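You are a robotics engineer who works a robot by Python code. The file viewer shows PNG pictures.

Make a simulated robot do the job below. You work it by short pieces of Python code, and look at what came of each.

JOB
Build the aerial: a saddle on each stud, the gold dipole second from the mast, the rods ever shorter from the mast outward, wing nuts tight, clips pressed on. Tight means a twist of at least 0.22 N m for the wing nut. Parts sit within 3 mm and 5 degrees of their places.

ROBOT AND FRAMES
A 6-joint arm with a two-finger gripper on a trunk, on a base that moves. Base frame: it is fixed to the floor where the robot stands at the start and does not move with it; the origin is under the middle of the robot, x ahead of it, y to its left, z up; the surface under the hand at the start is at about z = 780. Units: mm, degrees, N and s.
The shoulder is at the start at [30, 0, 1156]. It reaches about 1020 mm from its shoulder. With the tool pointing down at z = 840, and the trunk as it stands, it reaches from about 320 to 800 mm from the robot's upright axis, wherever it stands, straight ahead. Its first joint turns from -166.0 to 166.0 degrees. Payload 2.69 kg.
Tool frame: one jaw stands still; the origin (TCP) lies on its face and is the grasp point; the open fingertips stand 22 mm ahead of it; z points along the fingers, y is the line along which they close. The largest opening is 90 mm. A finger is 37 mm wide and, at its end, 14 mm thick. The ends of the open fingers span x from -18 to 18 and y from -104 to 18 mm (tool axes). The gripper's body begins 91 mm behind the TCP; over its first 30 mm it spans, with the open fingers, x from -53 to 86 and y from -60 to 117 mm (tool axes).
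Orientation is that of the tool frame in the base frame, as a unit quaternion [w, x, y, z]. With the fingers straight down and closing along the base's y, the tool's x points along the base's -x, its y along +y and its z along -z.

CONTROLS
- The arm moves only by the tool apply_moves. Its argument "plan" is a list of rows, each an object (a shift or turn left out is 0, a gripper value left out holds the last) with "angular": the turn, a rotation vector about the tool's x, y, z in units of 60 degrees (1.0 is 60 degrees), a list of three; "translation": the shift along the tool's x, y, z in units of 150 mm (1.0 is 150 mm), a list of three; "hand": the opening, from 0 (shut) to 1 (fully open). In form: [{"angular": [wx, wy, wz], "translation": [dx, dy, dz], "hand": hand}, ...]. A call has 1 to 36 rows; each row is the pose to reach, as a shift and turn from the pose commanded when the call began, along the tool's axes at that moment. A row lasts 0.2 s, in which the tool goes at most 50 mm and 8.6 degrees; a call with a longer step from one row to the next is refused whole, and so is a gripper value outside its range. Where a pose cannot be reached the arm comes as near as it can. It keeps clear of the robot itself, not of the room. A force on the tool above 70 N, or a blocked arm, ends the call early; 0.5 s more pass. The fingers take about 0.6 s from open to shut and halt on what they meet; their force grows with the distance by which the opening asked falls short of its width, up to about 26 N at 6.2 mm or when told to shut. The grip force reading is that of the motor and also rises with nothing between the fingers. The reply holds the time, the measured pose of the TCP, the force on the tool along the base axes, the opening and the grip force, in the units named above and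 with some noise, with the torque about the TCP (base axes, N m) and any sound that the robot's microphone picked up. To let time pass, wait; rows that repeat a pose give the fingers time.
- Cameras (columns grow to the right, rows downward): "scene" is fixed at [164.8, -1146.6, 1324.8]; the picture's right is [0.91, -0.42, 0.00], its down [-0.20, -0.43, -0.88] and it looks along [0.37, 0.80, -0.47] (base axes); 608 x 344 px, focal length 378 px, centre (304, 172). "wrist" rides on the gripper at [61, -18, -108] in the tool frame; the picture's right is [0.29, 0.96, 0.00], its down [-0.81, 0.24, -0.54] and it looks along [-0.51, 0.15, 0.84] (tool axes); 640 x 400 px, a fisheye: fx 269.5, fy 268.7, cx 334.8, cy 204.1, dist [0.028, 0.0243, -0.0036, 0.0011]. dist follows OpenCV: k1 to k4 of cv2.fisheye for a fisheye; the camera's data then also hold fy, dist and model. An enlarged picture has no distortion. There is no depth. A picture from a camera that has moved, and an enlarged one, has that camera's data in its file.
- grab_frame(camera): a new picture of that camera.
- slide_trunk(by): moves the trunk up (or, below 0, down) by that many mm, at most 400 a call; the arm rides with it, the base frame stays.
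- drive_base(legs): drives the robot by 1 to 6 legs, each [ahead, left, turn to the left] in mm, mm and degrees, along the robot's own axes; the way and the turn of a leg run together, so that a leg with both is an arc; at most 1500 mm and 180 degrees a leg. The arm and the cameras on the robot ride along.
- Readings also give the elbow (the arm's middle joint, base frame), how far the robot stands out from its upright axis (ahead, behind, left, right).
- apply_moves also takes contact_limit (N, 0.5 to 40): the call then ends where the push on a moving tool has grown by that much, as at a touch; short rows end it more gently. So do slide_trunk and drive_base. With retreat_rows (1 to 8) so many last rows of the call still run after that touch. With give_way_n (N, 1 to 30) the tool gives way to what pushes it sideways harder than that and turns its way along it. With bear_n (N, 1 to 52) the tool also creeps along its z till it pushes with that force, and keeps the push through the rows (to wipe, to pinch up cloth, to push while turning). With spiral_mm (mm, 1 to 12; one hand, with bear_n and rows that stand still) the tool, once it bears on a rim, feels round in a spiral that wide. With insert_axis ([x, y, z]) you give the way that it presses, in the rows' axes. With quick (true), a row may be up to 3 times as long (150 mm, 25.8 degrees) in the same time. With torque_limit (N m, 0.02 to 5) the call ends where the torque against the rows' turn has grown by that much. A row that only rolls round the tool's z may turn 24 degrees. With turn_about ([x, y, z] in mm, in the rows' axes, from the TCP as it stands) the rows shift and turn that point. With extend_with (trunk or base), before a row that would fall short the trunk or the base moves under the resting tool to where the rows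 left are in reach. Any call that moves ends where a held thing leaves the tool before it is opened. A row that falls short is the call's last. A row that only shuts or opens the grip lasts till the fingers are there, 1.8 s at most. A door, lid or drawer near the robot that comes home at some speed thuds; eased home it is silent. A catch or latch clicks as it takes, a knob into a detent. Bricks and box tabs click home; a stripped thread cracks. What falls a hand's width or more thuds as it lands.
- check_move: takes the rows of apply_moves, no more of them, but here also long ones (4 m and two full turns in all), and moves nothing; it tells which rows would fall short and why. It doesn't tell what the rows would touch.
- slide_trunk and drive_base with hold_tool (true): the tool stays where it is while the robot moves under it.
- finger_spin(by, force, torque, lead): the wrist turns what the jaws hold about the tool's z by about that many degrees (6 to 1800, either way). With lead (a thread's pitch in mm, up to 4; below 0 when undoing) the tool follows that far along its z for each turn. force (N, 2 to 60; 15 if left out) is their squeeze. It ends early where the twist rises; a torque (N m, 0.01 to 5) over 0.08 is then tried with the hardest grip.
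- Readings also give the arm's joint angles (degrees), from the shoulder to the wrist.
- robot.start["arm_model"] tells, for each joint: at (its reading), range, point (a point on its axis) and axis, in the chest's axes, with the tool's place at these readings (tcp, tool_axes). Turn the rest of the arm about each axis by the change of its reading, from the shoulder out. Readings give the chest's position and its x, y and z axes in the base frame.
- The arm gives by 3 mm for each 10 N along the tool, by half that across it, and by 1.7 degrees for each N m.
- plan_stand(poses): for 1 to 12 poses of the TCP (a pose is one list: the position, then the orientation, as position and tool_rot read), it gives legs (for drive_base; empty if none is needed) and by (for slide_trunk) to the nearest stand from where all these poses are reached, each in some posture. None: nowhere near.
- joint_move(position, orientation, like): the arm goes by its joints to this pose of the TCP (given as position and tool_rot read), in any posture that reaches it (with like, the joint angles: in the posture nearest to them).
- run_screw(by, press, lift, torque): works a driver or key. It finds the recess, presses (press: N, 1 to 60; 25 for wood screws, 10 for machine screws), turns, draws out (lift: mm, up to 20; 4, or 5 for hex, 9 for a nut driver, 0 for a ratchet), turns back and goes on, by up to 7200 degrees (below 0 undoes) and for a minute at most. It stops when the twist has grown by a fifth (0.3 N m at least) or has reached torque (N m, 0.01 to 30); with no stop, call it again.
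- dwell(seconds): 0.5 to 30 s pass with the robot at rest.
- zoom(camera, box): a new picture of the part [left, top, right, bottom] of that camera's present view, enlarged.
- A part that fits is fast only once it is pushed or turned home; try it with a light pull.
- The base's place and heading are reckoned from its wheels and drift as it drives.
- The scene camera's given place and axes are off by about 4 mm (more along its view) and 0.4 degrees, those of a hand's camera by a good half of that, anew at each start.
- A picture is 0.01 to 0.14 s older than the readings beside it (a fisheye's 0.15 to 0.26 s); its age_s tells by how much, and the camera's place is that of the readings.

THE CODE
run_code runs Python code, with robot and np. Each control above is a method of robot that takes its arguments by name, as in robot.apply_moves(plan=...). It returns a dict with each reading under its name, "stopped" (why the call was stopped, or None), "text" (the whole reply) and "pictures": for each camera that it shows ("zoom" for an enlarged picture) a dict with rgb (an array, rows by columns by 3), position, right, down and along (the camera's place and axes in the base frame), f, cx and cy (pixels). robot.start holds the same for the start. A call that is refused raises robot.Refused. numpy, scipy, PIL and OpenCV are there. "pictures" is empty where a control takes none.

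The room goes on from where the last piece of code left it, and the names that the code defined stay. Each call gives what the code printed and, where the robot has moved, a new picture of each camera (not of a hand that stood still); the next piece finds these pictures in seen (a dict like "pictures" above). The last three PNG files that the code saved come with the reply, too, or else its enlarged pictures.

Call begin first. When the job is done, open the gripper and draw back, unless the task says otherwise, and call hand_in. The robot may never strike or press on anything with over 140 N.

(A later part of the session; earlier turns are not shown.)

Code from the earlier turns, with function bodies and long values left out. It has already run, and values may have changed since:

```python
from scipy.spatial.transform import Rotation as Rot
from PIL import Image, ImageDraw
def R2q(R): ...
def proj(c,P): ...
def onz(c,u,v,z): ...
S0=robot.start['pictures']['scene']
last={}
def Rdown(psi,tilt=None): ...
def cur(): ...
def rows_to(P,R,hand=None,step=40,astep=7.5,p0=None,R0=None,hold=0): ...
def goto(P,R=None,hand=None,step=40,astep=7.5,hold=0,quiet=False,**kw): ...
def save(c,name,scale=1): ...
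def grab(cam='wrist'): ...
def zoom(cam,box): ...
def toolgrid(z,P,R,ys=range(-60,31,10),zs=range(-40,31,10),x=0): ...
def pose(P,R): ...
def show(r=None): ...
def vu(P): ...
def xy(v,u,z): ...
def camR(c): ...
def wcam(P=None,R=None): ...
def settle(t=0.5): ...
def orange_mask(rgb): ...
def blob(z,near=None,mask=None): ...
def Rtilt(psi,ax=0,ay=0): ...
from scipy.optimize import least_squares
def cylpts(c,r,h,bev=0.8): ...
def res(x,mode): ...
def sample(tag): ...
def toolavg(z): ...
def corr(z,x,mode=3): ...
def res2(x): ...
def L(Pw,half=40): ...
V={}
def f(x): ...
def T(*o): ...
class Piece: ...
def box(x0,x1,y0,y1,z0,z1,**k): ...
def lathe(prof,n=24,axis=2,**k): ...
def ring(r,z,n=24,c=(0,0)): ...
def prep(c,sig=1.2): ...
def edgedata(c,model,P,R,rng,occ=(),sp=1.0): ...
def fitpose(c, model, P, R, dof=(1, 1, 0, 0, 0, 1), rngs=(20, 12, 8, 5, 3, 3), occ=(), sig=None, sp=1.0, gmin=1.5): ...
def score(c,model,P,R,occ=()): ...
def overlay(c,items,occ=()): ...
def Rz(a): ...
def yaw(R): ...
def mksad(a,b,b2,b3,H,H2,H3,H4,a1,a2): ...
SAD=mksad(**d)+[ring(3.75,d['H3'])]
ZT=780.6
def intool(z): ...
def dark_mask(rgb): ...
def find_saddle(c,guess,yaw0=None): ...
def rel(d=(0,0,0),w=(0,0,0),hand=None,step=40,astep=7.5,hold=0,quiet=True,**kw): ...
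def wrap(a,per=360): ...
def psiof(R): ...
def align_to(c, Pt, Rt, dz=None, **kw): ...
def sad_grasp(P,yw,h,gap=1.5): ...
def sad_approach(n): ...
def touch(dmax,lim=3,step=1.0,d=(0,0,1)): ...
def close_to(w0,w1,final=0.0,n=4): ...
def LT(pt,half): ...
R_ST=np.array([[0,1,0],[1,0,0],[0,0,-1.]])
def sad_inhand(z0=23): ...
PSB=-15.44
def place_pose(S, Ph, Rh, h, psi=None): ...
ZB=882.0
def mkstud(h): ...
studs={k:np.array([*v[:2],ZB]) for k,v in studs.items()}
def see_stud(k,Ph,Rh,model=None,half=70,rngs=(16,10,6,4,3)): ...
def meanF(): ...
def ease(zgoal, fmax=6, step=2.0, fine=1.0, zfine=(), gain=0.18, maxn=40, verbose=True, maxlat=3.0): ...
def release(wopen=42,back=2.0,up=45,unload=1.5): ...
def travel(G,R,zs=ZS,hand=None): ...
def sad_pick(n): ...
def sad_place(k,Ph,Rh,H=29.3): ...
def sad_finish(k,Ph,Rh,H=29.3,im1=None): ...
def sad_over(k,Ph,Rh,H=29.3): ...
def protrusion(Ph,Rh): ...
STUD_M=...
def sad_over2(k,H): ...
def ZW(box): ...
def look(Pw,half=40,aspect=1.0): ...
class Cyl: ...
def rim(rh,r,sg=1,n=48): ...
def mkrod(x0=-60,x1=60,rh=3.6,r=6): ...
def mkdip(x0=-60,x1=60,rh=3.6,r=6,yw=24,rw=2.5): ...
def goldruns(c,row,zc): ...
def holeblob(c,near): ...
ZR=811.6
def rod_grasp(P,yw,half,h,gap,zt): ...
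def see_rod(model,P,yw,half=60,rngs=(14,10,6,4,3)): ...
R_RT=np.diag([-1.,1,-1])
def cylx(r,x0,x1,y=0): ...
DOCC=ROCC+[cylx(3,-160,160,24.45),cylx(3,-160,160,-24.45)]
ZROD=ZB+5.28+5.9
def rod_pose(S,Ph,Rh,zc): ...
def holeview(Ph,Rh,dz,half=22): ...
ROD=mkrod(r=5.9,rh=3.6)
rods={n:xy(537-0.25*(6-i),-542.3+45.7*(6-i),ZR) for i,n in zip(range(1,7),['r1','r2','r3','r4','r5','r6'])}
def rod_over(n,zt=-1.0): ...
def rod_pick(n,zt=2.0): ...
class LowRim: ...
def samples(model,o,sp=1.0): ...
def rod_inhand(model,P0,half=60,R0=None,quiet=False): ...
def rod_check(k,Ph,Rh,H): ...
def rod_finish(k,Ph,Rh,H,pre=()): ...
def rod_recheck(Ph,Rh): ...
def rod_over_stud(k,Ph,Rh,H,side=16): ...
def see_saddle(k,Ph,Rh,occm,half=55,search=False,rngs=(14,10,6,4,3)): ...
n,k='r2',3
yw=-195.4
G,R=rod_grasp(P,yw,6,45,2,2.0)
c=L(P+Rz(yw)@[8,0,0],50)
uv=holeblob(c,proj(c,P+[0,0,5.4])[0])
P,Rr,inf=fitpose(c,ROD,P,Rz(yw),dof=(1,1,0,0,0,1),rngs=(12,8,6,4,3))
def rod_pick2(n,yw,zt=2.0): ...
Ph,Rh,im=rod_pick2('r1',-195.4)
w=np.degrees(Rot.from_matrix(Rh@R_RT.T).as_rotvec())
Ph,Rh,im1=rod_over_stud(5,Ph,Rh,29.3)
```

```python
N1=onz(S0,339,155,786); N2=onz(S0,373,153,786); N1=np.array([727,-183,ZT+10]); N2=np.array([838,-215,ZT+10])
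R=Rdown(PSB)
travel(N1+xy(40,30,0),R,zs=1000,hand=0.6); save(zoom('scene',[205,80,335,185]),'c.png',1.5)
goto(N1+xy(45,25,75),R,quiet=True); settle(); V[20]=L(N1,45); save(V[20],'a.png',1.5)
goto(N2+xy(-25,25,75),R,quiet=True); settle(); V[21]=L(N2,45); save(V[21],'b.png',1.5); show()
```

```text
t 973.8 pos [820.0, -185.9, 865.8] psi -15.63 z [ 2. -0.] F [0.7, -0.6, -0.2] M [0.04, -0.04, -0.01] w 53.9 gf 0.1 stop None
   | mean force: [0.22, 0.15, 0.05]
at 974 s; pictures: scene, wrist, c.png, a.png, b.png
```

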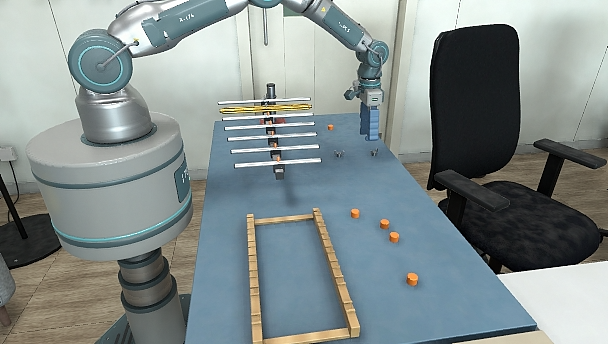

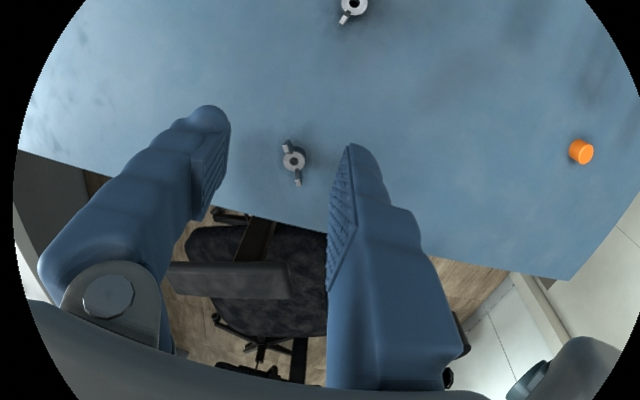

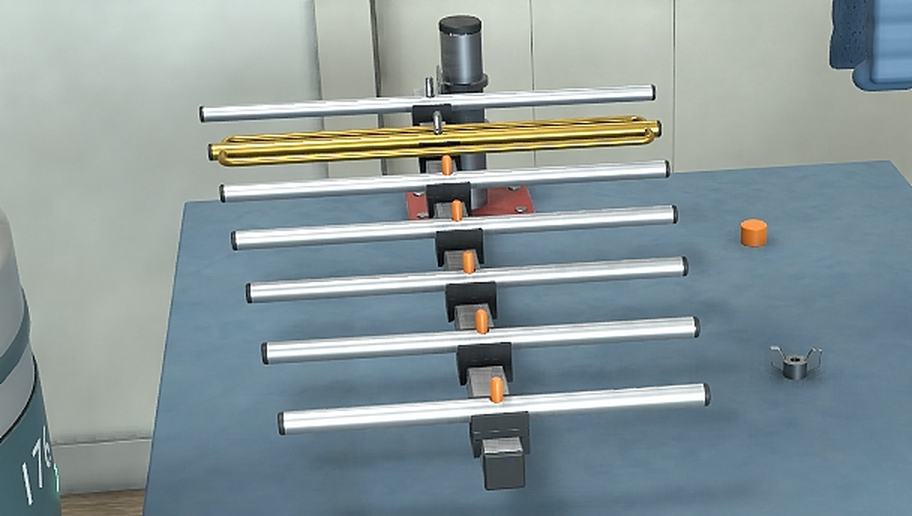

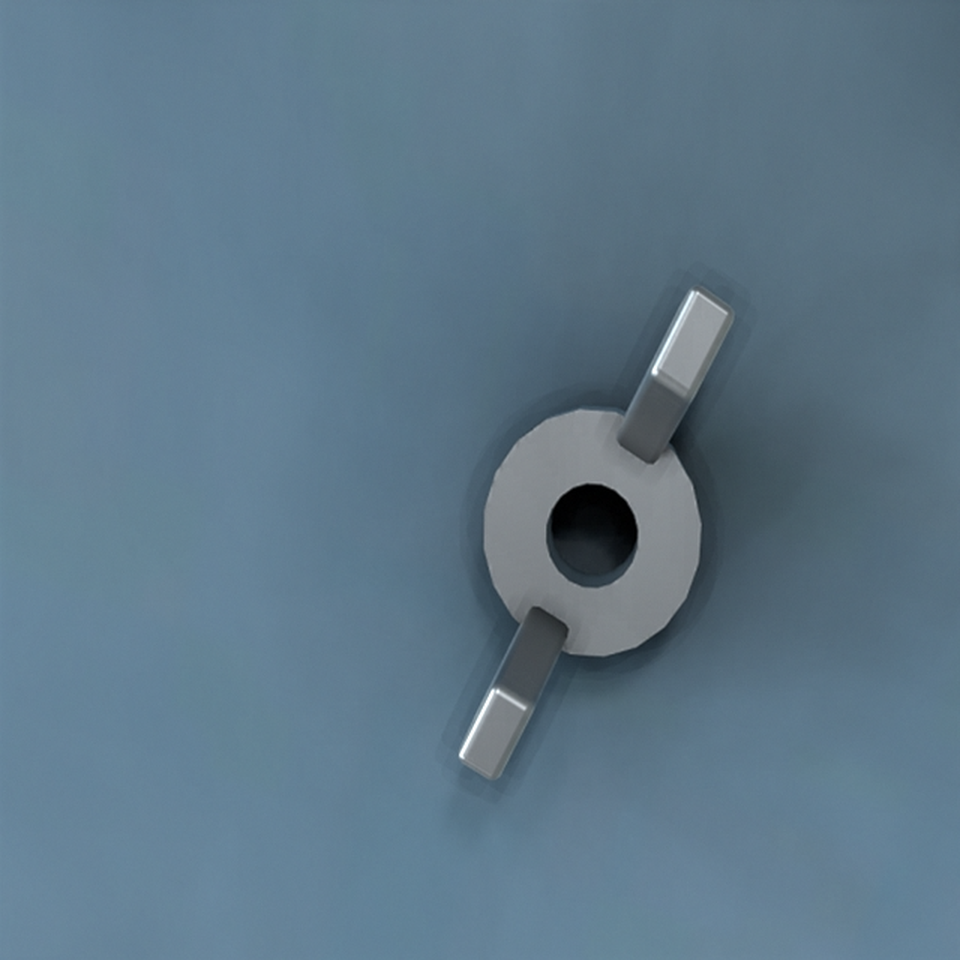

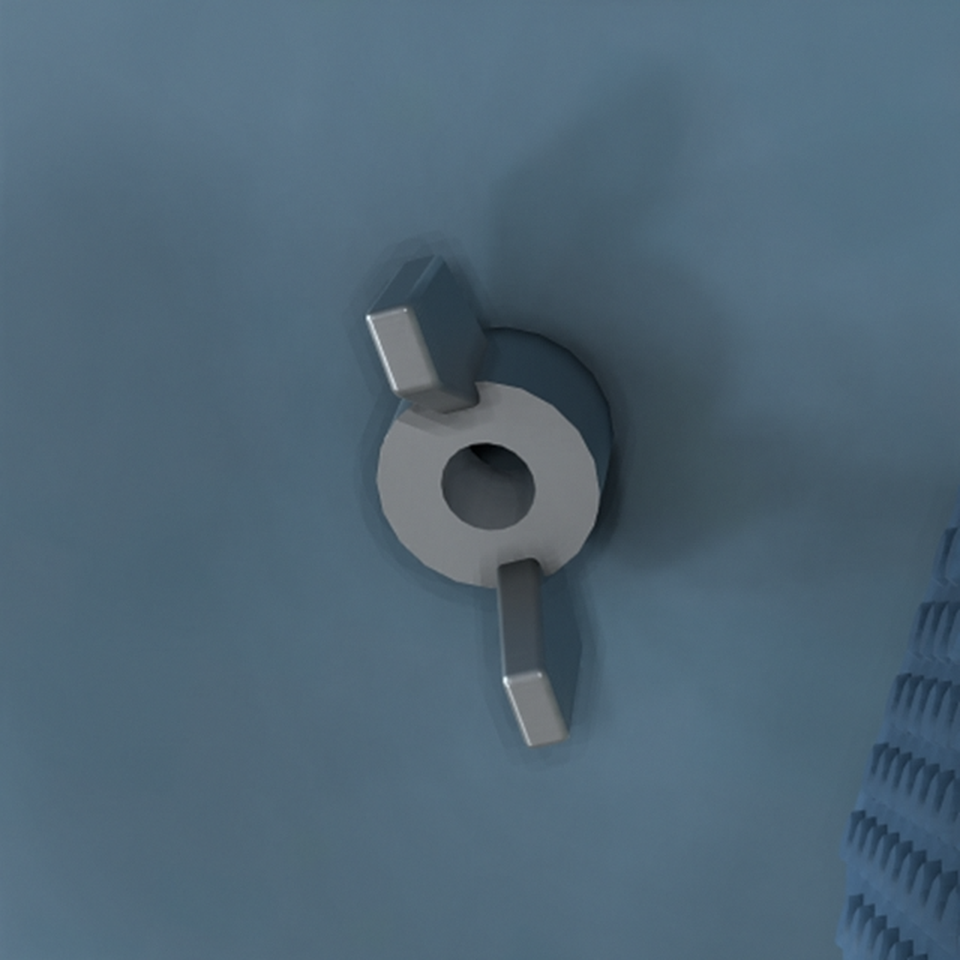

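```python
N1=onz(V[20],592/1.5,535/1.5,ZT+11); N2=onz(V[21],488/1.5,486/1.5,ZT+11); print(vu(N1),vu(N2))
goto(cur()[0]+[0,0,60],quiet=True)
R=Rtilt(-112,0,0); goto(N1+[0,0,125]-R@np.array([-45,-25,0]),R,hand=0.9,quiet=True)
goto(N1+[0,0,55]-R@np.array([-50,-25,0]),R,quiet=True); settle(); V[22]=L(N1,40); save(V[22],'a.png',1.5)
goto(N1+[0,0,42]-R@np.array([-10,-25,0]),R,quiet=True); settle(); V[23]=L(N1,45); save(V[23],'b.png',1.5); show()
```

```text
[749.17  29.24 791.6 ] [865.4   20.16 791.6 ]
t 980.4 pos [754.1, -175.5, 833.8] psi -112.18 z [-2. -1.] F [-0.2, -0.8, -0.6] M [-0.02, -0.02, -0.03] w 81.2 gf 0.0 stop None
   | mean force: [0.36, -0.27, -0.08]
at 980 s; pictures: scene, wrist, a.png, b.png
```

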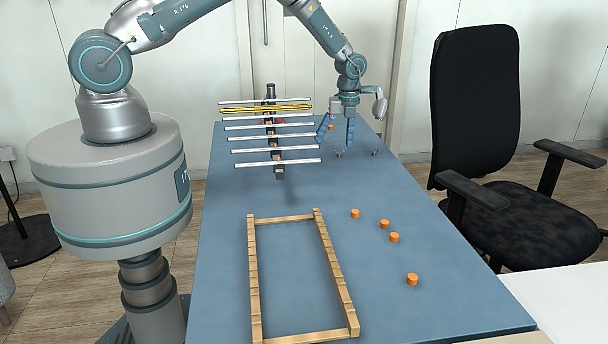

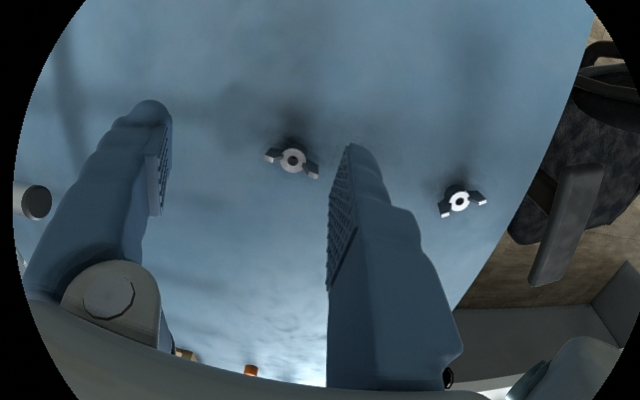

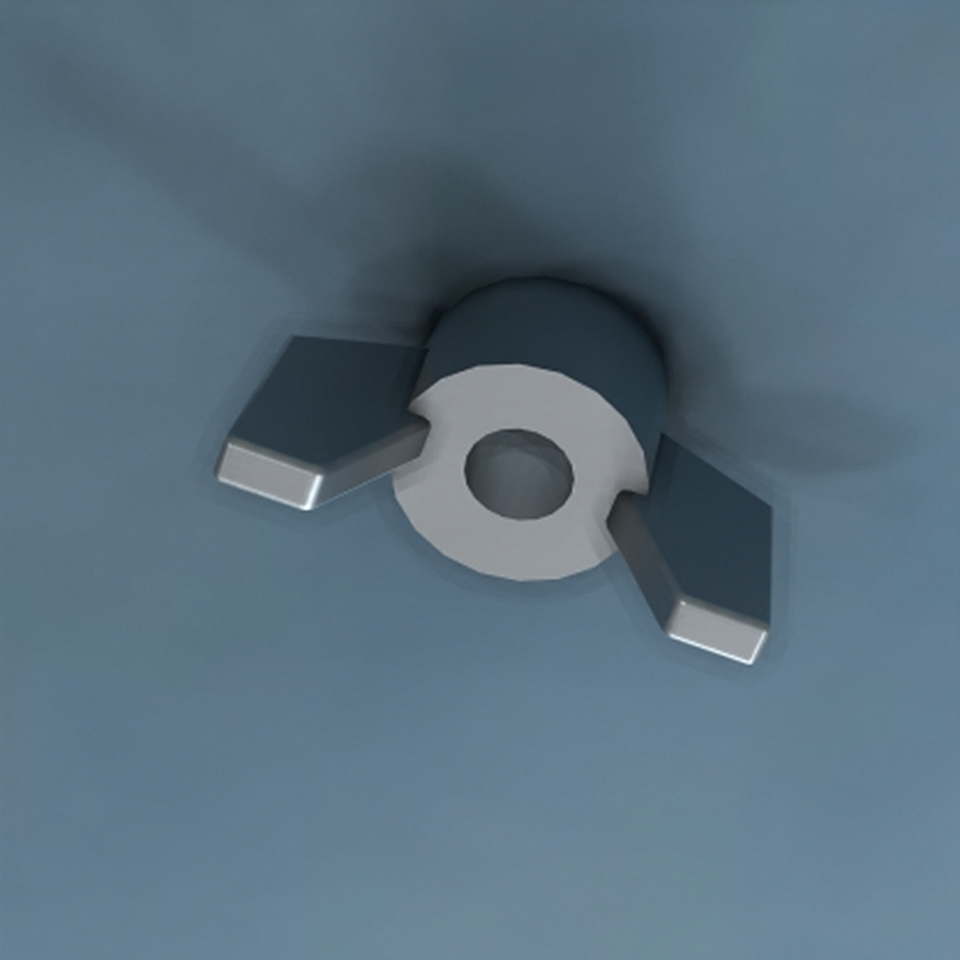

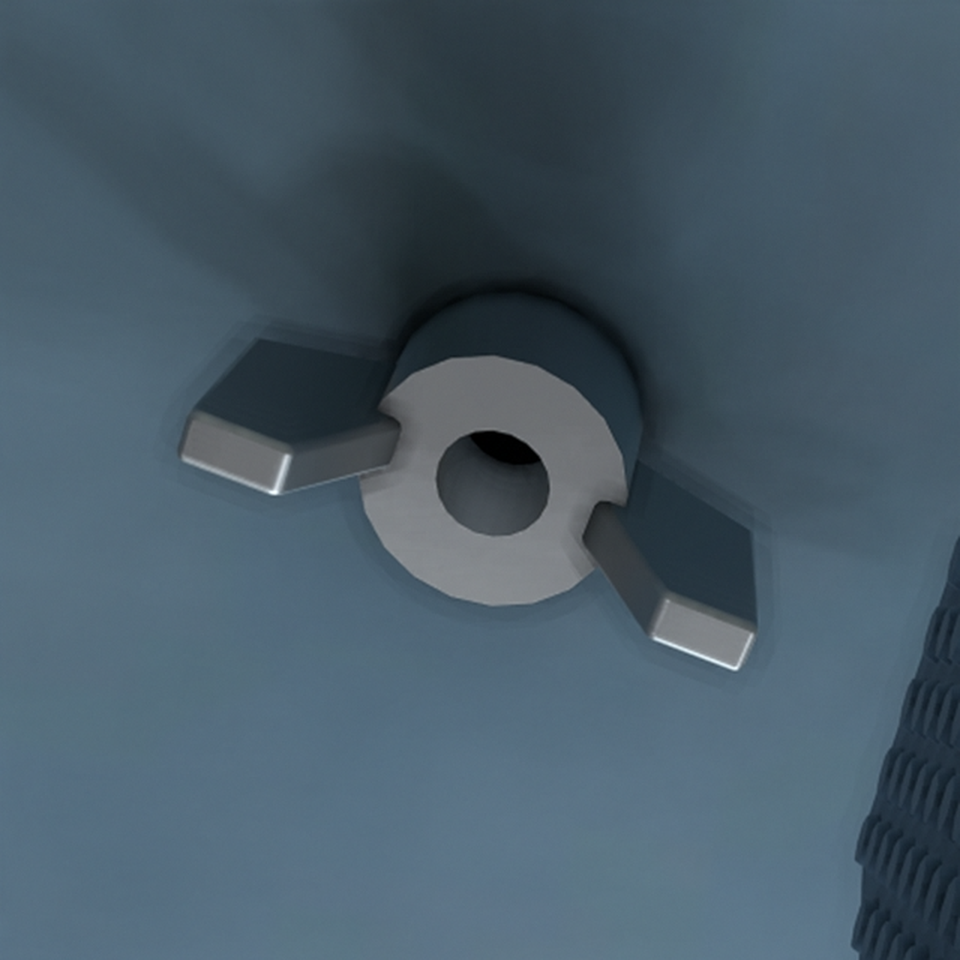

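```python
obsn={22:[('-x1,t,H',227,438),('-x1,-t,H',214,476),('-x2,t,H',324,470),('-x2,-t,H',309,512),('-x3,t,h3',293,335),('-xr,t,h5',428,348),('-x4,t,hb',433,420),('x1,t,H',771,626),('x1,-t,H',752,666),('x2,t,H',680,597),('x2,-t,H',666,636),('x3,t,h3',773,507),('xr,t,h5',663,432),('x4,t,hb',619,491),('0,0,hb',519,474),('0,rb,0',572,280),('0,rb,hb',553,368),('0,-rb,hb',486,574)],
23:[('-x1,t,H',189,413),('-x1,-t,H',177,457),('-x2,t,H',293,448),('-x2,-t,H',278,496),('-x3,t,h3',259,338),('x1,t,H',758,628),('x1,-t,H',739,672),('x2,t,H',665,594),('x2,-t,H',649,637),('x3,t,h3',752,528),('0,0,hb',493,483),('0,rb,hb',531,362),('0,-rb,hb',453,598),('0,rb,0',552,298)],
20:[('-x1,-t,H',695,286),('-x1,t,H',737,310),('-x2,-t,H',651,374),('-x2,t,H',690,397),('x1,-t,H',457,760),('x1,t,H',496,782),('x2,-t,H',495,685),('x2,t,H',533,705),('0,0,hb',592,535)]}
nn=['x1','x2','x3','x4','xr','t','H','h3','h5','hb','rb']
def fn(x):
    d=dict(zip(nn,x[3:14])); out=[]
    for i,k in enumerate(obsn):
        off=x[14+3*i:17+3*i]
        for e,u,v in obsn[k]:
            out+=list(proj(V[k],np.array([x[0],x[1],ZT])+Rz(x[2])@np.array(eval(e,{},d))+off)[0]-np.array([u,v])/1.5)
    return np.r_[out,x[14:]/0.5]
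s=least_squares(fn,np.r_[N1[:2],-24,17,11,16,6,8,1.5,21,10,4,11,8,np.zeros(9)])
dn=dict(zip(nn,[float(round(v,2)) for v in s.x[3:14]])); print(s.x[:3],dn,s.x[14:],np.sqrt(np.mean(s.fun**2)))
print('hole',np.linalg.norm(onz(V[23],437/1.5,480/1.5,ZT+dn['hb'])-onz(V[23],550/1.5,486/1.5,ZT+dn['hb'])))
def mknut(x1,x2,x3,x4,xr,t,H,h3,h5,hb,rb):
    m=[lathe([(rb,0),(rb,hb)],n=24),ring(3.3,hb,32)]
    for sg in(1,-1): m.append(Piece([(sg*x,y,z) for y in(-t,t) for x,z in[(x1,H),(x2,H),(x4,hb),(x4,h5),(xr,h5),(x3,h3)]]))
    return m
NUT=mknut(**dn); nuts={}
P,R,inf=fitpose(V[23],NUT,[*s.x[:2],ZT],Rz(s.x[2])); print(P,yaw(R),inf); nuts[1]=(P,yaw(R)); imA=overlay(V[23],[(NUT,P,R)])
P,R,inf=fitpose(V[21],NUT,[*N2[:2],ZT],Rz(20)); print(P,yaw(R),inf); nuts[2]=(P,yaw(R))
Image.fromarray(np.hstack([imA,overlay(V[21],[(NUT,P,R)])])).save('a.png')
```

```text
[ 729.01 -176.53  -28.69] {'x1': 17.14, 'x2': 11.28, 'x3': 16.0, 'x4': 6.17, 'xr': 8.0, 't': 1.54, 'H': 20.09, 'h3': 7.14, 'h5': 3.28, 'hb': 11.16, 'rb': 8.2} [ 0.64 -0.75  0.77 -0.49  0.06 -0.44 -0.15  0.7  -0.03] 1.5996916217628272
hole 6.808071730179593
[ 728.58 -176.38  780.6 ] -28.84486459221611 {'n': 226, 'inl': 0.7, 'x': array([-0.42,  0.15,  0.  ,  0.  ,  0.  , -0.15])}
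[ 838.22 -216.15  780.6 ] 15.391149484618097 {'n': 241, 'inl': 0.73, 'x': array([ 0.03,  0.08,  0.  ,  0.  ,  0.  , -4.61])}
at 980 s; pictures: a.png
```

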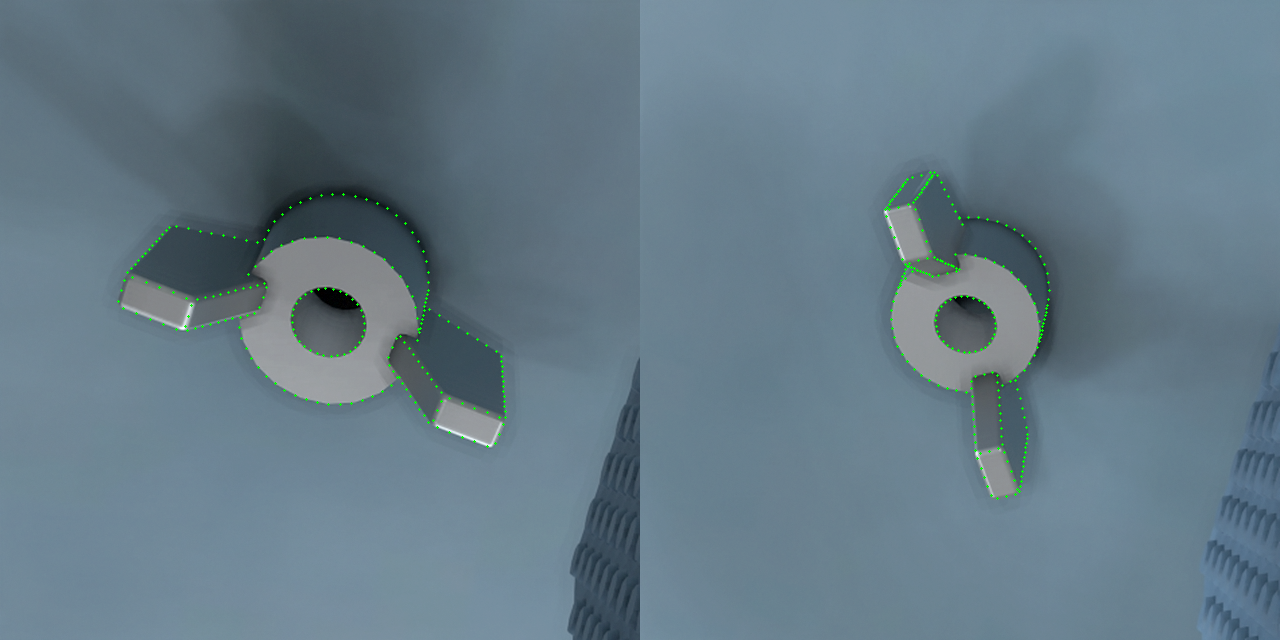

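```python
NW=17.1
def nut_grasp(P,yw,h,gap=1.2,psi0=-105):
    psi=wrap(yw+90-psi0,180)+psi0; R=Rdown(psi)
    return np.array([P[0],P[1],ZT+22+h])+R[:,1]*(NW+gap),R
def nut_approach(n,psi0=-105):
    P,yw=nuts[n]; G,R=nut_grasp(P,yw,30,psi0=psi0)
    goto(G,R,hand=44/90,quiet=True); settle()
    c=L(P+[0,0,10],48); P,Rs,inf=fitpose(c,NUT,P,Rz(yw),rngs=(30,20,12,8,5,3,3)); yw=yaw(Rs); print('seen',P,round(yw,2),inf['inl']); assert inf['inl']>0.45
    G,R=nut_grasp(P,yw,9,psi0=psi0); align_to(c,G,R,step=10); settle()
    c2=L(P+[0,0,10],58); P,Rs,inf=fitpose(c2,NUT,P,Rz(yw),rngs=(24,16,12,8,5,3,3)); yw=yaw(Rs); e=c2['Rt'].T@(P-c2['Pt'])
    print('seen',P,round(yw,2),inf['inl'],'in tool',e,'dpsi',round(wrap(yw+90-psiof(c2['Rt']),180),2)); nuts[n]=(P,yw)
    return c2,P,yw,e
c2,P,yw,e=nut_approach(1); show()
Image.fromarray(overlay(c2,[(NUT,P,Rz(yw))])).save('a.png')
p=proj(S0,P)[0]; save(zoom('scene',[p[0]-45,p[1]-35,p[0]+45,p[1]+16]),'b.png')
```

```text
seen [ 730.44 -176.52  780.6 ] -28.89 0.72
seen [ 729.99 -176.6   780.6 ] -28.99 0.77 in tool [  1.19 -19.49  31.61] dpsi -0.12
t 983.2 pos [746.0, -187.6, 811.8] psi -118.82 z [1. 5.] F [-0.4, -0.9, -0.4] M [0.02, 0.04, 0.01] w 43.9 gf 0.0 stop None
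   | mean force: [0.04, -0.09, -0.06]
at 983 s; pictures: scene, wrist, a.png, b.png
```

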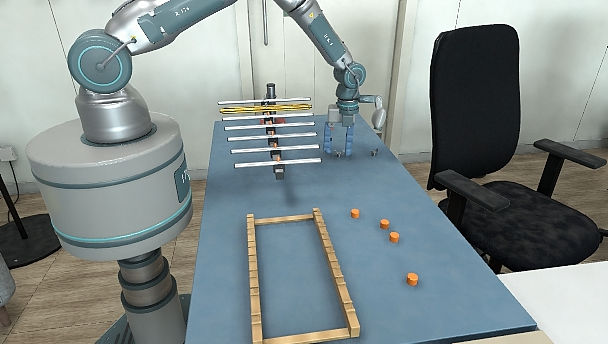

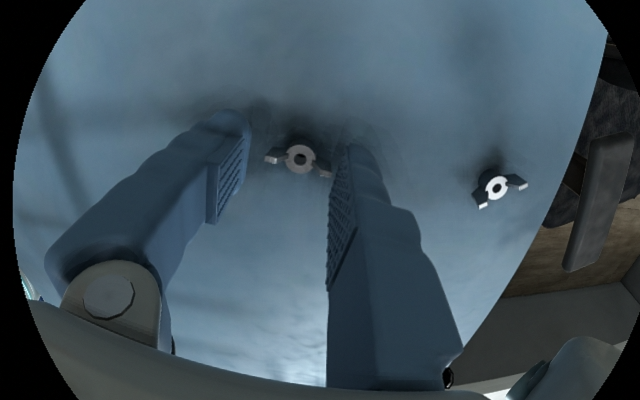

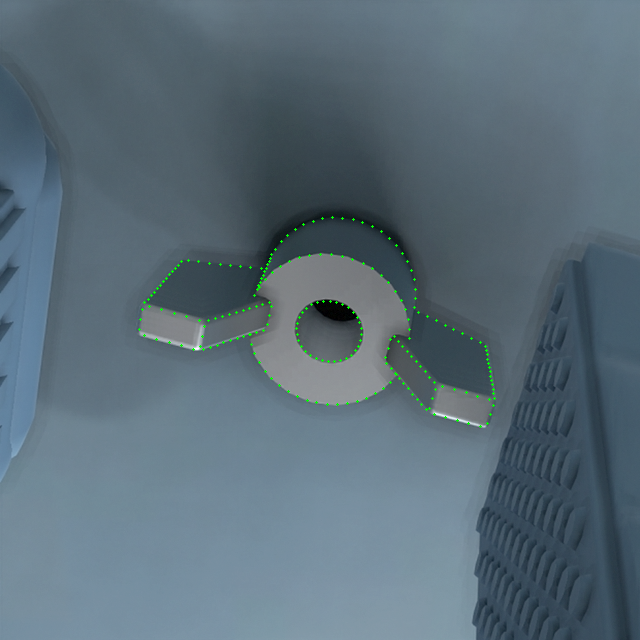

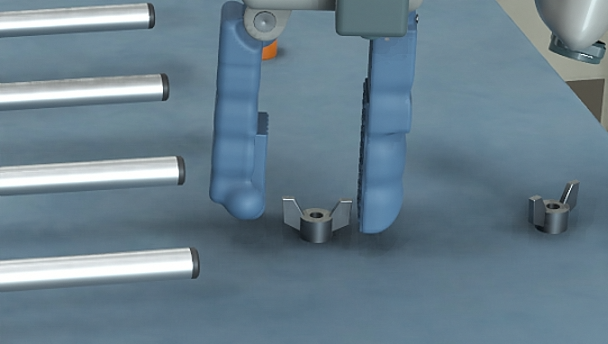

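```python
def nut_inhand(P0=(0,-16.8,23),R0=None,half=58):
    c=LT([0,-17,12],half); ct=intool(c); R0=R_ST if R0 is None else R0; best=None
    for rx in(-5,0,5):
        Rr=Rot.from_euler('x',rx,degrees=True).as_matrix(); mid=np.array(P0)+R0@[0,0,13]
        P,R,inf=fitpose(ct,NUT,mid-Rr@R0@[0,0,13],Rr@R0,dof=(1,1,1,0,0,1),rngs=(20,14,10,6),sig=(3,2,1.5,3,3,5))
        P,R,inf=fitpose(ct,NUT,P,R,dof=(1,1,1,1,1,1),rngs=(8,6,4,3,3),sig=(3,3,1.5,6,6,6),sp=0.6)
        if best is None or inf['inl']>best[2]['inl']: best=(P,R,inf)
    P,R,inf=best
    w=np.degrees(Rot.from_matrix(R@R_ST.T).as_rotvec()); print('in hand',P,'rot',w,'inl',inf['inl'])
    return P,R,overlay(ct,[(NUT,P,R)])
def nut_pick(n,e,up=2.5):
    P,yw=nuts[n]
    rel([e[0],0,0],hold=1)
    r=touch(13); print('touch',r['position'],r['stopped'] is not None); assert 799<r['position'][2]<805
    rel([0,0,-up],hold=1); settle()
    for it in range(4):
        c2=L(P+[0,0,10],58); P,Rs,inf=fitpose(c2,NUT,P,Rz(yw),rngs=(24,16,12,8,5,3,3)); e=c2['Rt'].T@(P-c2['Pt']); print('down',e,inf['inl'])
        g=e[1]+NW
        if g>-0.5 or it==3: break
        rel([0,g*0.8+0.2,0],hold=1); settle()
    close_to(44,31,n=10); print('w',last['width'],last['grasp_force']); assert 28<last['width']<35.5
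    rel([0,0,-30],step=6); settle()
    return nut_inhand()
Ph,Rh,im=nut_pick(1,e); show(); Image.fromarray(im).save('a.png')
p=proj(S0,cur()[0])[0]; save(zoom('scene',[p[0]-40,p[1]-20,p[0]+40,p[1]+25]),'b.png')
```

```text
touch [744.9, -187.0, 802.3] True
down [  0.23 -20.01  24.23] 0.72
down [ -0.26 -18.16  24.78] 0.71
down [  0.9  -17.19  25.61] 0.74
w 31.6 25.2
in hand [  1.36 -16.52  23.38] rot [ 0.37 -0.64  0.07] inl 0.78
t 995.7 pos [742.7, -185.1, 835.0] psi -118.82 z [3. 2.] F [-0.3, -0.1, -0.5] M [0.0, -0.02, -0.01] w 31.6 gf 24.9 stop None
   | mean force: [0.12, 0.26, -0.47]
at 996 s; pictures: scene, wrist, a.png, b.png
```

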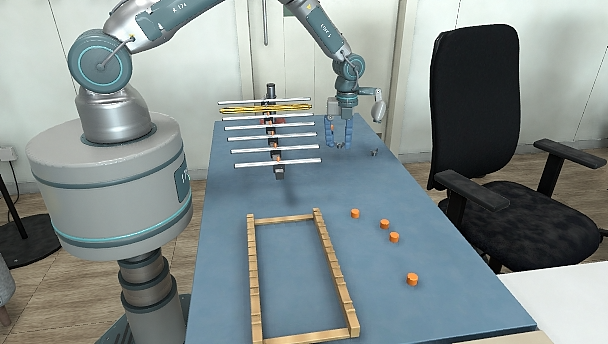

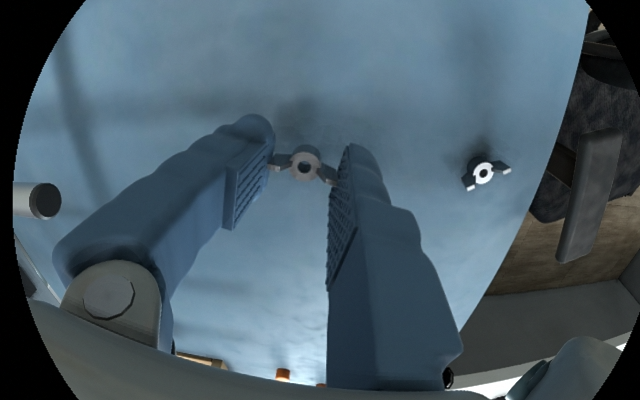

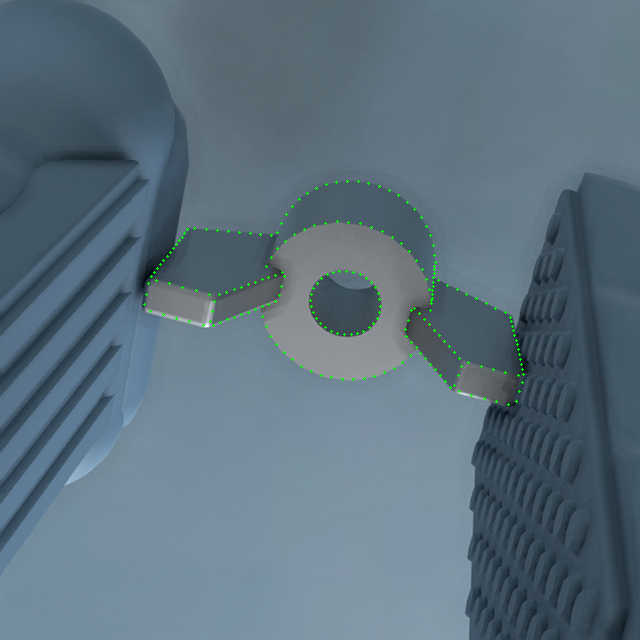

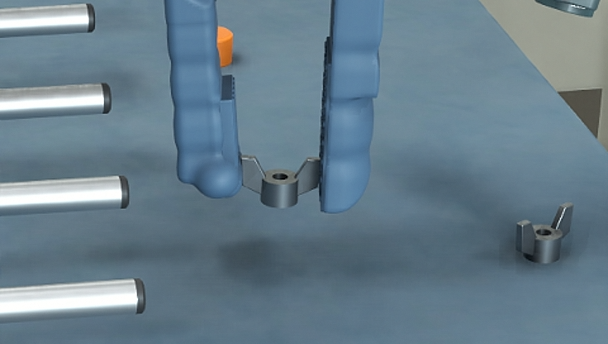

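```python
P,R0=cur(); goto([P[0],P[1],1000],R0,quiet=True)
def dip_roll_view():
    Pd=np.array([*studs[2][:2],ZROD-1])
    p=proj(S0,Pd+xy(-110,0,0))[0]; z=zoom('scene',[p[0]-30,p[1]-17,p[0]+30,p[1]+17])
    im=Image.fromarray(z['rgb']).resize((1216,688),Image.LANCZOS); d=ImageDraw.Draw(im)
    for yy in(-24.45,0,24.45):
        for xx in(-140,-110,-80):
            q=proj(z,Pd+Rz(PSB)@[xx,yy,0])[0]*2; d.ellipse([q[0]-2,q[1]-2,q[0]+2,q[1]+2],fill='red')
            if xx==-110: print(yy,q)
    im.save('a.png'); return z
zz=dip_roll_view()
```

```text
-24.45 [607.29 393.88]
0 [607.78 346.48]
24.45 [608.25 300.59]
at 997 s; pictures: scene, wrist, a.png
```

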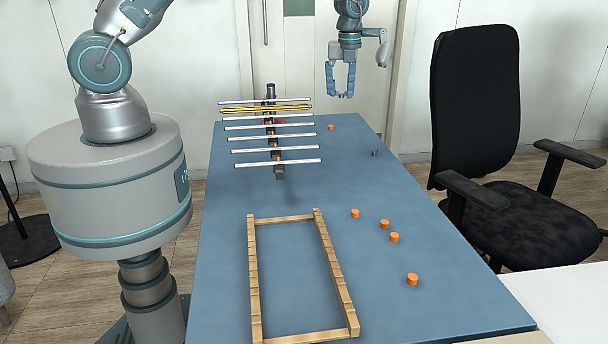

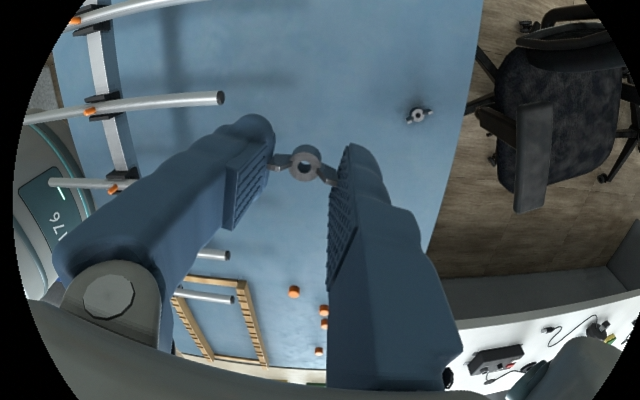

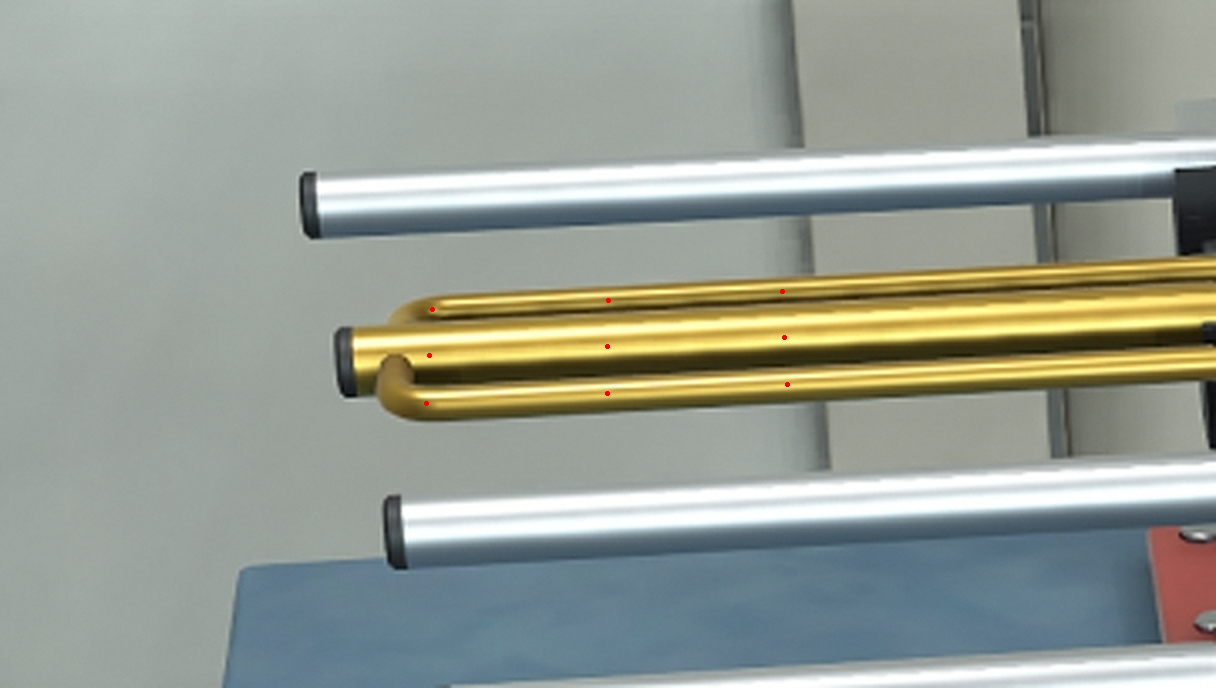

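```python
STUD=STUD_M; HM=30.4
def nut_pose(S,Ph,Rh,zb,psi):
    Rn=Rdown(psi)@R_ST@Rh.T
    return np.array([S[0],S[1],zb])-Rn@Ph,Rn
TIP=[lathe([(3,19),(3,HM-2),(1.8,HM)],n=20)]
travel(xy(680,120,1000),Rdown(-30),zs=1000)
G,R=nut_pose(studs[2],Ph,Rh,ZB+HM+28,60); travel(G,R,zs=1000); goto(G,R,quiet=True,step=15); settle(); show(); print(last['joint angles'])
Ph,Rh,im=nut_inhand(Ph)
def see_top(k,Ph,Rh,heldm,rodm,half=60,search=False):
    S=studs[k]; c=L(S+[0,0,25],half); best=None
    starts=[S+xy(a,b,0) for a in(-2,0,2) for b in(-3,-1.5,0,1.5,3)] if search else [S+xy(0,b,0) for b in(-1,0,1)]
    for S1 in starts:
        occ=[(heldm,c['Pt']+c['Rt']@Ph,c['Rt']@Rh),(rodm,np.array([*S1[:2],ZROD-0.5]),Rz(PSB)),(STUD,S1,np.eye(3))]
        P,Rs,inf=fitpose(c,SAD,S1-[0,0,10.18],Rz(PSB),occ=occ,rngs=(14,10,6,4,3),sig=(5,5,1,1,1,1.5))
        if best is None or inf['inl']>best[2]['inl']: best=(P,Rs,inf,occ)
    P,Rs,inf,occ=best
    return c,P+[0,0,10.18],Rs,inf,occ
c,S,Rs,inf,occ=see_top(2,Ph,Rh,NUT,DOCC,search=True); print('saddle',vu(S),vu(studs[2]),inf['n'],inf['inl'])
St,_,inf2=fitpose(c,TIP,S,np.eye(3),dof=(1,1,0,0,0,0),occ=occ[:1],sp=0.4,rngs=(10,8,5,3)); print('tip',vu(St),inf2['n'],inf2['inl'])
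Image.fromarray(np.hstack([c['rgb'],overlay(c,[(SAD,S-[0,0,10.18],Rs),(TIP,St,np.eye(3))],occ[:2])])).save('a.png')
```

```text
t 1004.4 pos [557.9, 75.3, 963.6] psi 60.00 z [-6. -6.] F [0.2, -0.3, -0.3] M [0.0, -0.03, -0.01] w 31.6 gf 25.6 stop None
   | mean force: [0.15, 0.32, -0.38]
[-44.1, 30.7, 0.0, 110.5, -0.2, 38.9, -31.3]
in hand [  1.48 -16.45  23.18] rot [-0.31 -0.68 -0.16] inl 0.74
saddle [532.07 216.31 882.  ] [530.37 217.74 882.  ] 279 0.87
tip [532.12 216.98 882.  ] 109 0.69
at 1004 s; pictures: scene, wrist, a.png
```

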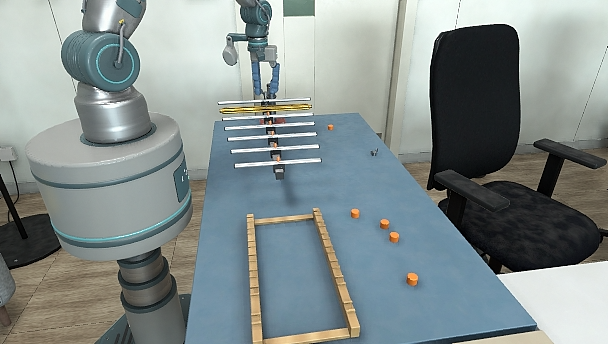

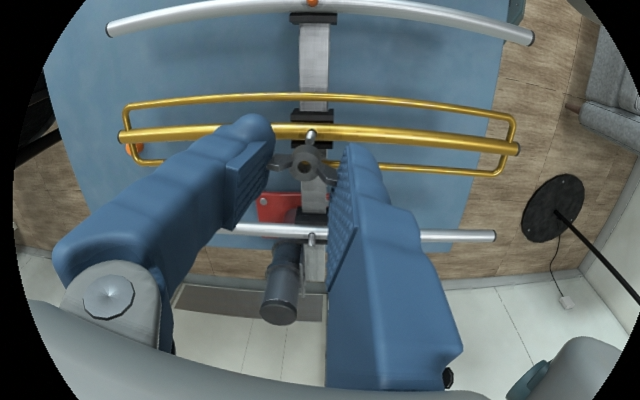

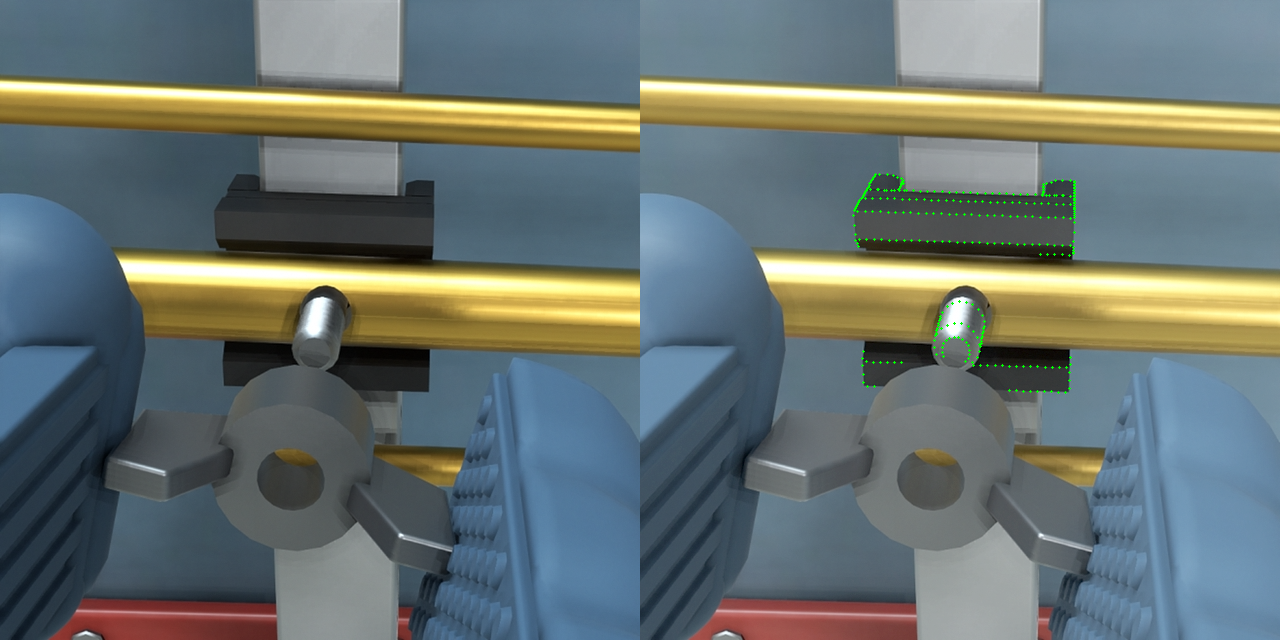

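```python
dtip=(St-S)*0.5; studs[2]=S
def center_over(k,Ph,Rh,heldm,rodm,dtip,H,tol=0.5):
    for it in range(7):
        c,S,Rs,inf,occ=see_top(k,Ph,Rh,heldm,rodm); e=Rh.T@(c['Rt'].T@(S+dtip+[0,0,H]-c['Pt'])-Ph); et=Rh@np.array([e[0],e[1],0]); m=np.hypot(*e[:2])
        print(' err tool',et[:2],'gap',round(-e[2],1),inf['n'],inf['inl'])
        if m<tol or it==6: break
        g=0.85 if m>1.4 else 0.65
        rel([et[0]*g,et[1]*g,0],hold=1); settle()
    return c,S,Rs,occ,m
G,R=nut_pose(S+dtip,Ph,Rh,ZB+HM+4,60); align_to(c,G,R,step=8); settle()
c,S,Rs,occ,m=center_over(2,Ph,Rh,NUT,DOCC,dtip,HM)
imA=overlay(c,[(SAD,S-[0,0,10.18],Rs)],occ[:2])
assert m<1.0
ztip=ZB+HM+Ph[2]; print('TCP z with nut at tip level',ztip)
ease(ztip-8,step=1,fmax=2.5); show()
c=LT([0,-17,14],45)
Image.fromarray(np.hstack([imA,c['rgb']])).save('a.png')
p=proj(S0,studs[2]+[0,0,30])[0]; save(zoom('scene',[p[0]-30,p[1]-17,p[0]+30,p[1]+17]),'b.png',1.5)
```

```text
err tool [-0.21  0.87] gap 3.5 282 0.82
 err tool [-0.18  0.76] gap 3.4 260 0.81
 err tool [-0.25 -0.62] gap 4.0 276 0.82
 err tool [-0.28 -0.63] gap 4.0 276 0.8
 err tool [0.05 0.21] gap 4.0 255 0.82
TCP z with nut at tip level 935.5778408540959
938.9:(0.2,0.0,-0.4) 938.9:(-0.1,0.1,-0.1) 938.4:(-0.1,0.1,-0.4) 936.6:(0.0,0.1,-0.2) 934.9:(0.0,0.1,-0.3) 934.4:(-0.1,-0.0,-0.2) 933.1:(0.3,-0.6,0.0) 933.1:(0.4,0.5,-0.3) 931.3:(-0.3,0.1,-0.2) 931.2:(-0.3,-0.0,-0.2) 928.0:(0.1,0.0,-0.1) 929.2:(-0.8,0.5,-0.2) 927.7:(0.3,1.6,-0.0) 926.2:(0.1,0.2,-0.2) lat [-0.28  0.27 -0.  ]
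t 1024.5 pos [557.9, 74.8, 926.2] psi 59.85 z [ -4. -14.] F [0.7, -0.2, -0.3] M [-0.02, 0.01, 0.0] w 31.6 gf 25.7 stop None
   | mean force: [0.09, 0.18, -0.16]
at 1025 s; pictures: scene, wrist, a.png, b.png
```

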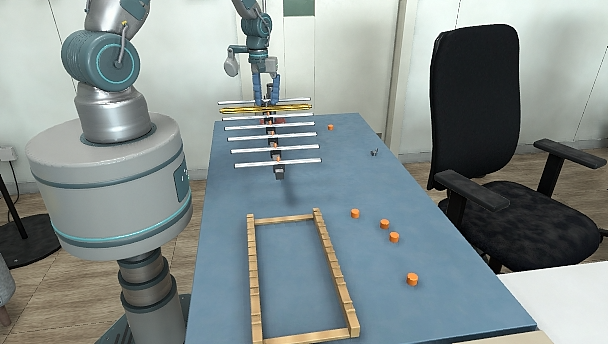

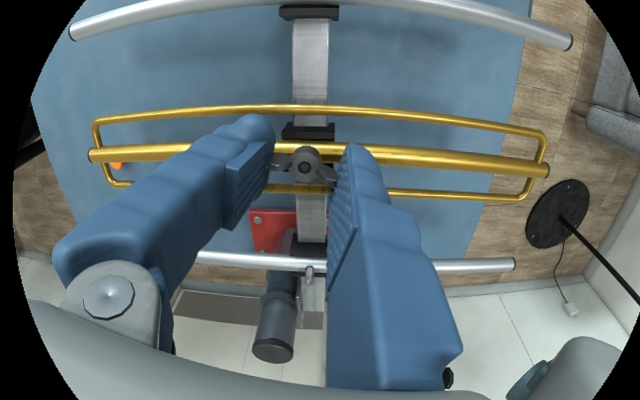

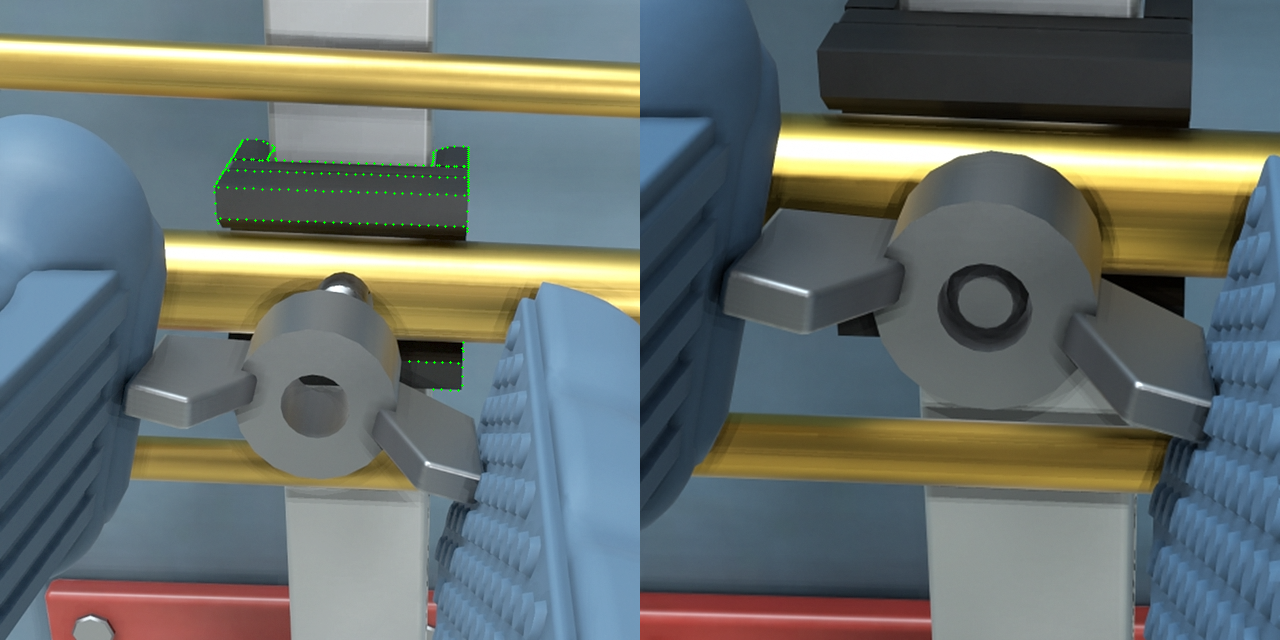

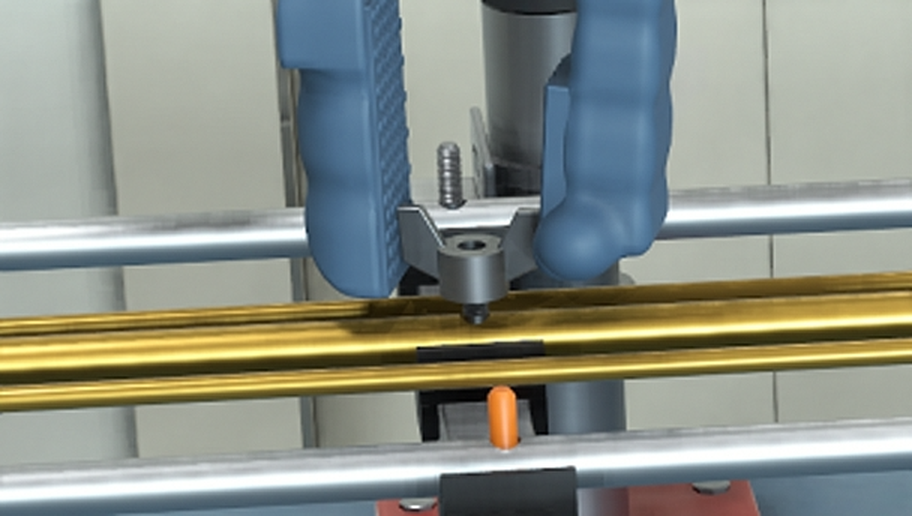

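```python
ease(918,step=0.8,fine=0.8,fmax=2.5); show()
c=LT([0,-17,14],45); save(c,'a.png')
p=proj(S0,studs[2]+[0,0,30])[0]; ZN=[p[0]-30,p[1]-17,p[0]+30,p[1]+17]; save(zoom('scene',ZN),'b.png',1.5)
```

```text
926.2:(0.1,0.2,-0.2) 925.7:(-0.1,-0.0,0.0) 924.7:(-0.6,0.8,-0.7) 924.6:(-0.1,-0.3,1.0) 924.6:(0.2,-0.7,3.4) lat [-0.08  0.16 -0.  ]
t 1028.9 pos [557.8, 74.1, 924.6] psi 59.85 z [  1. -18.] F [0.6, -0.3, 3.7] M [-0.05, -0.08, -0.01] w 31.6 gf 25.5 stop None
   | mean force: [0.21, -0.73, 3.38]
at 1029 s; pictures: scene, wrist, a.png, b.png
```

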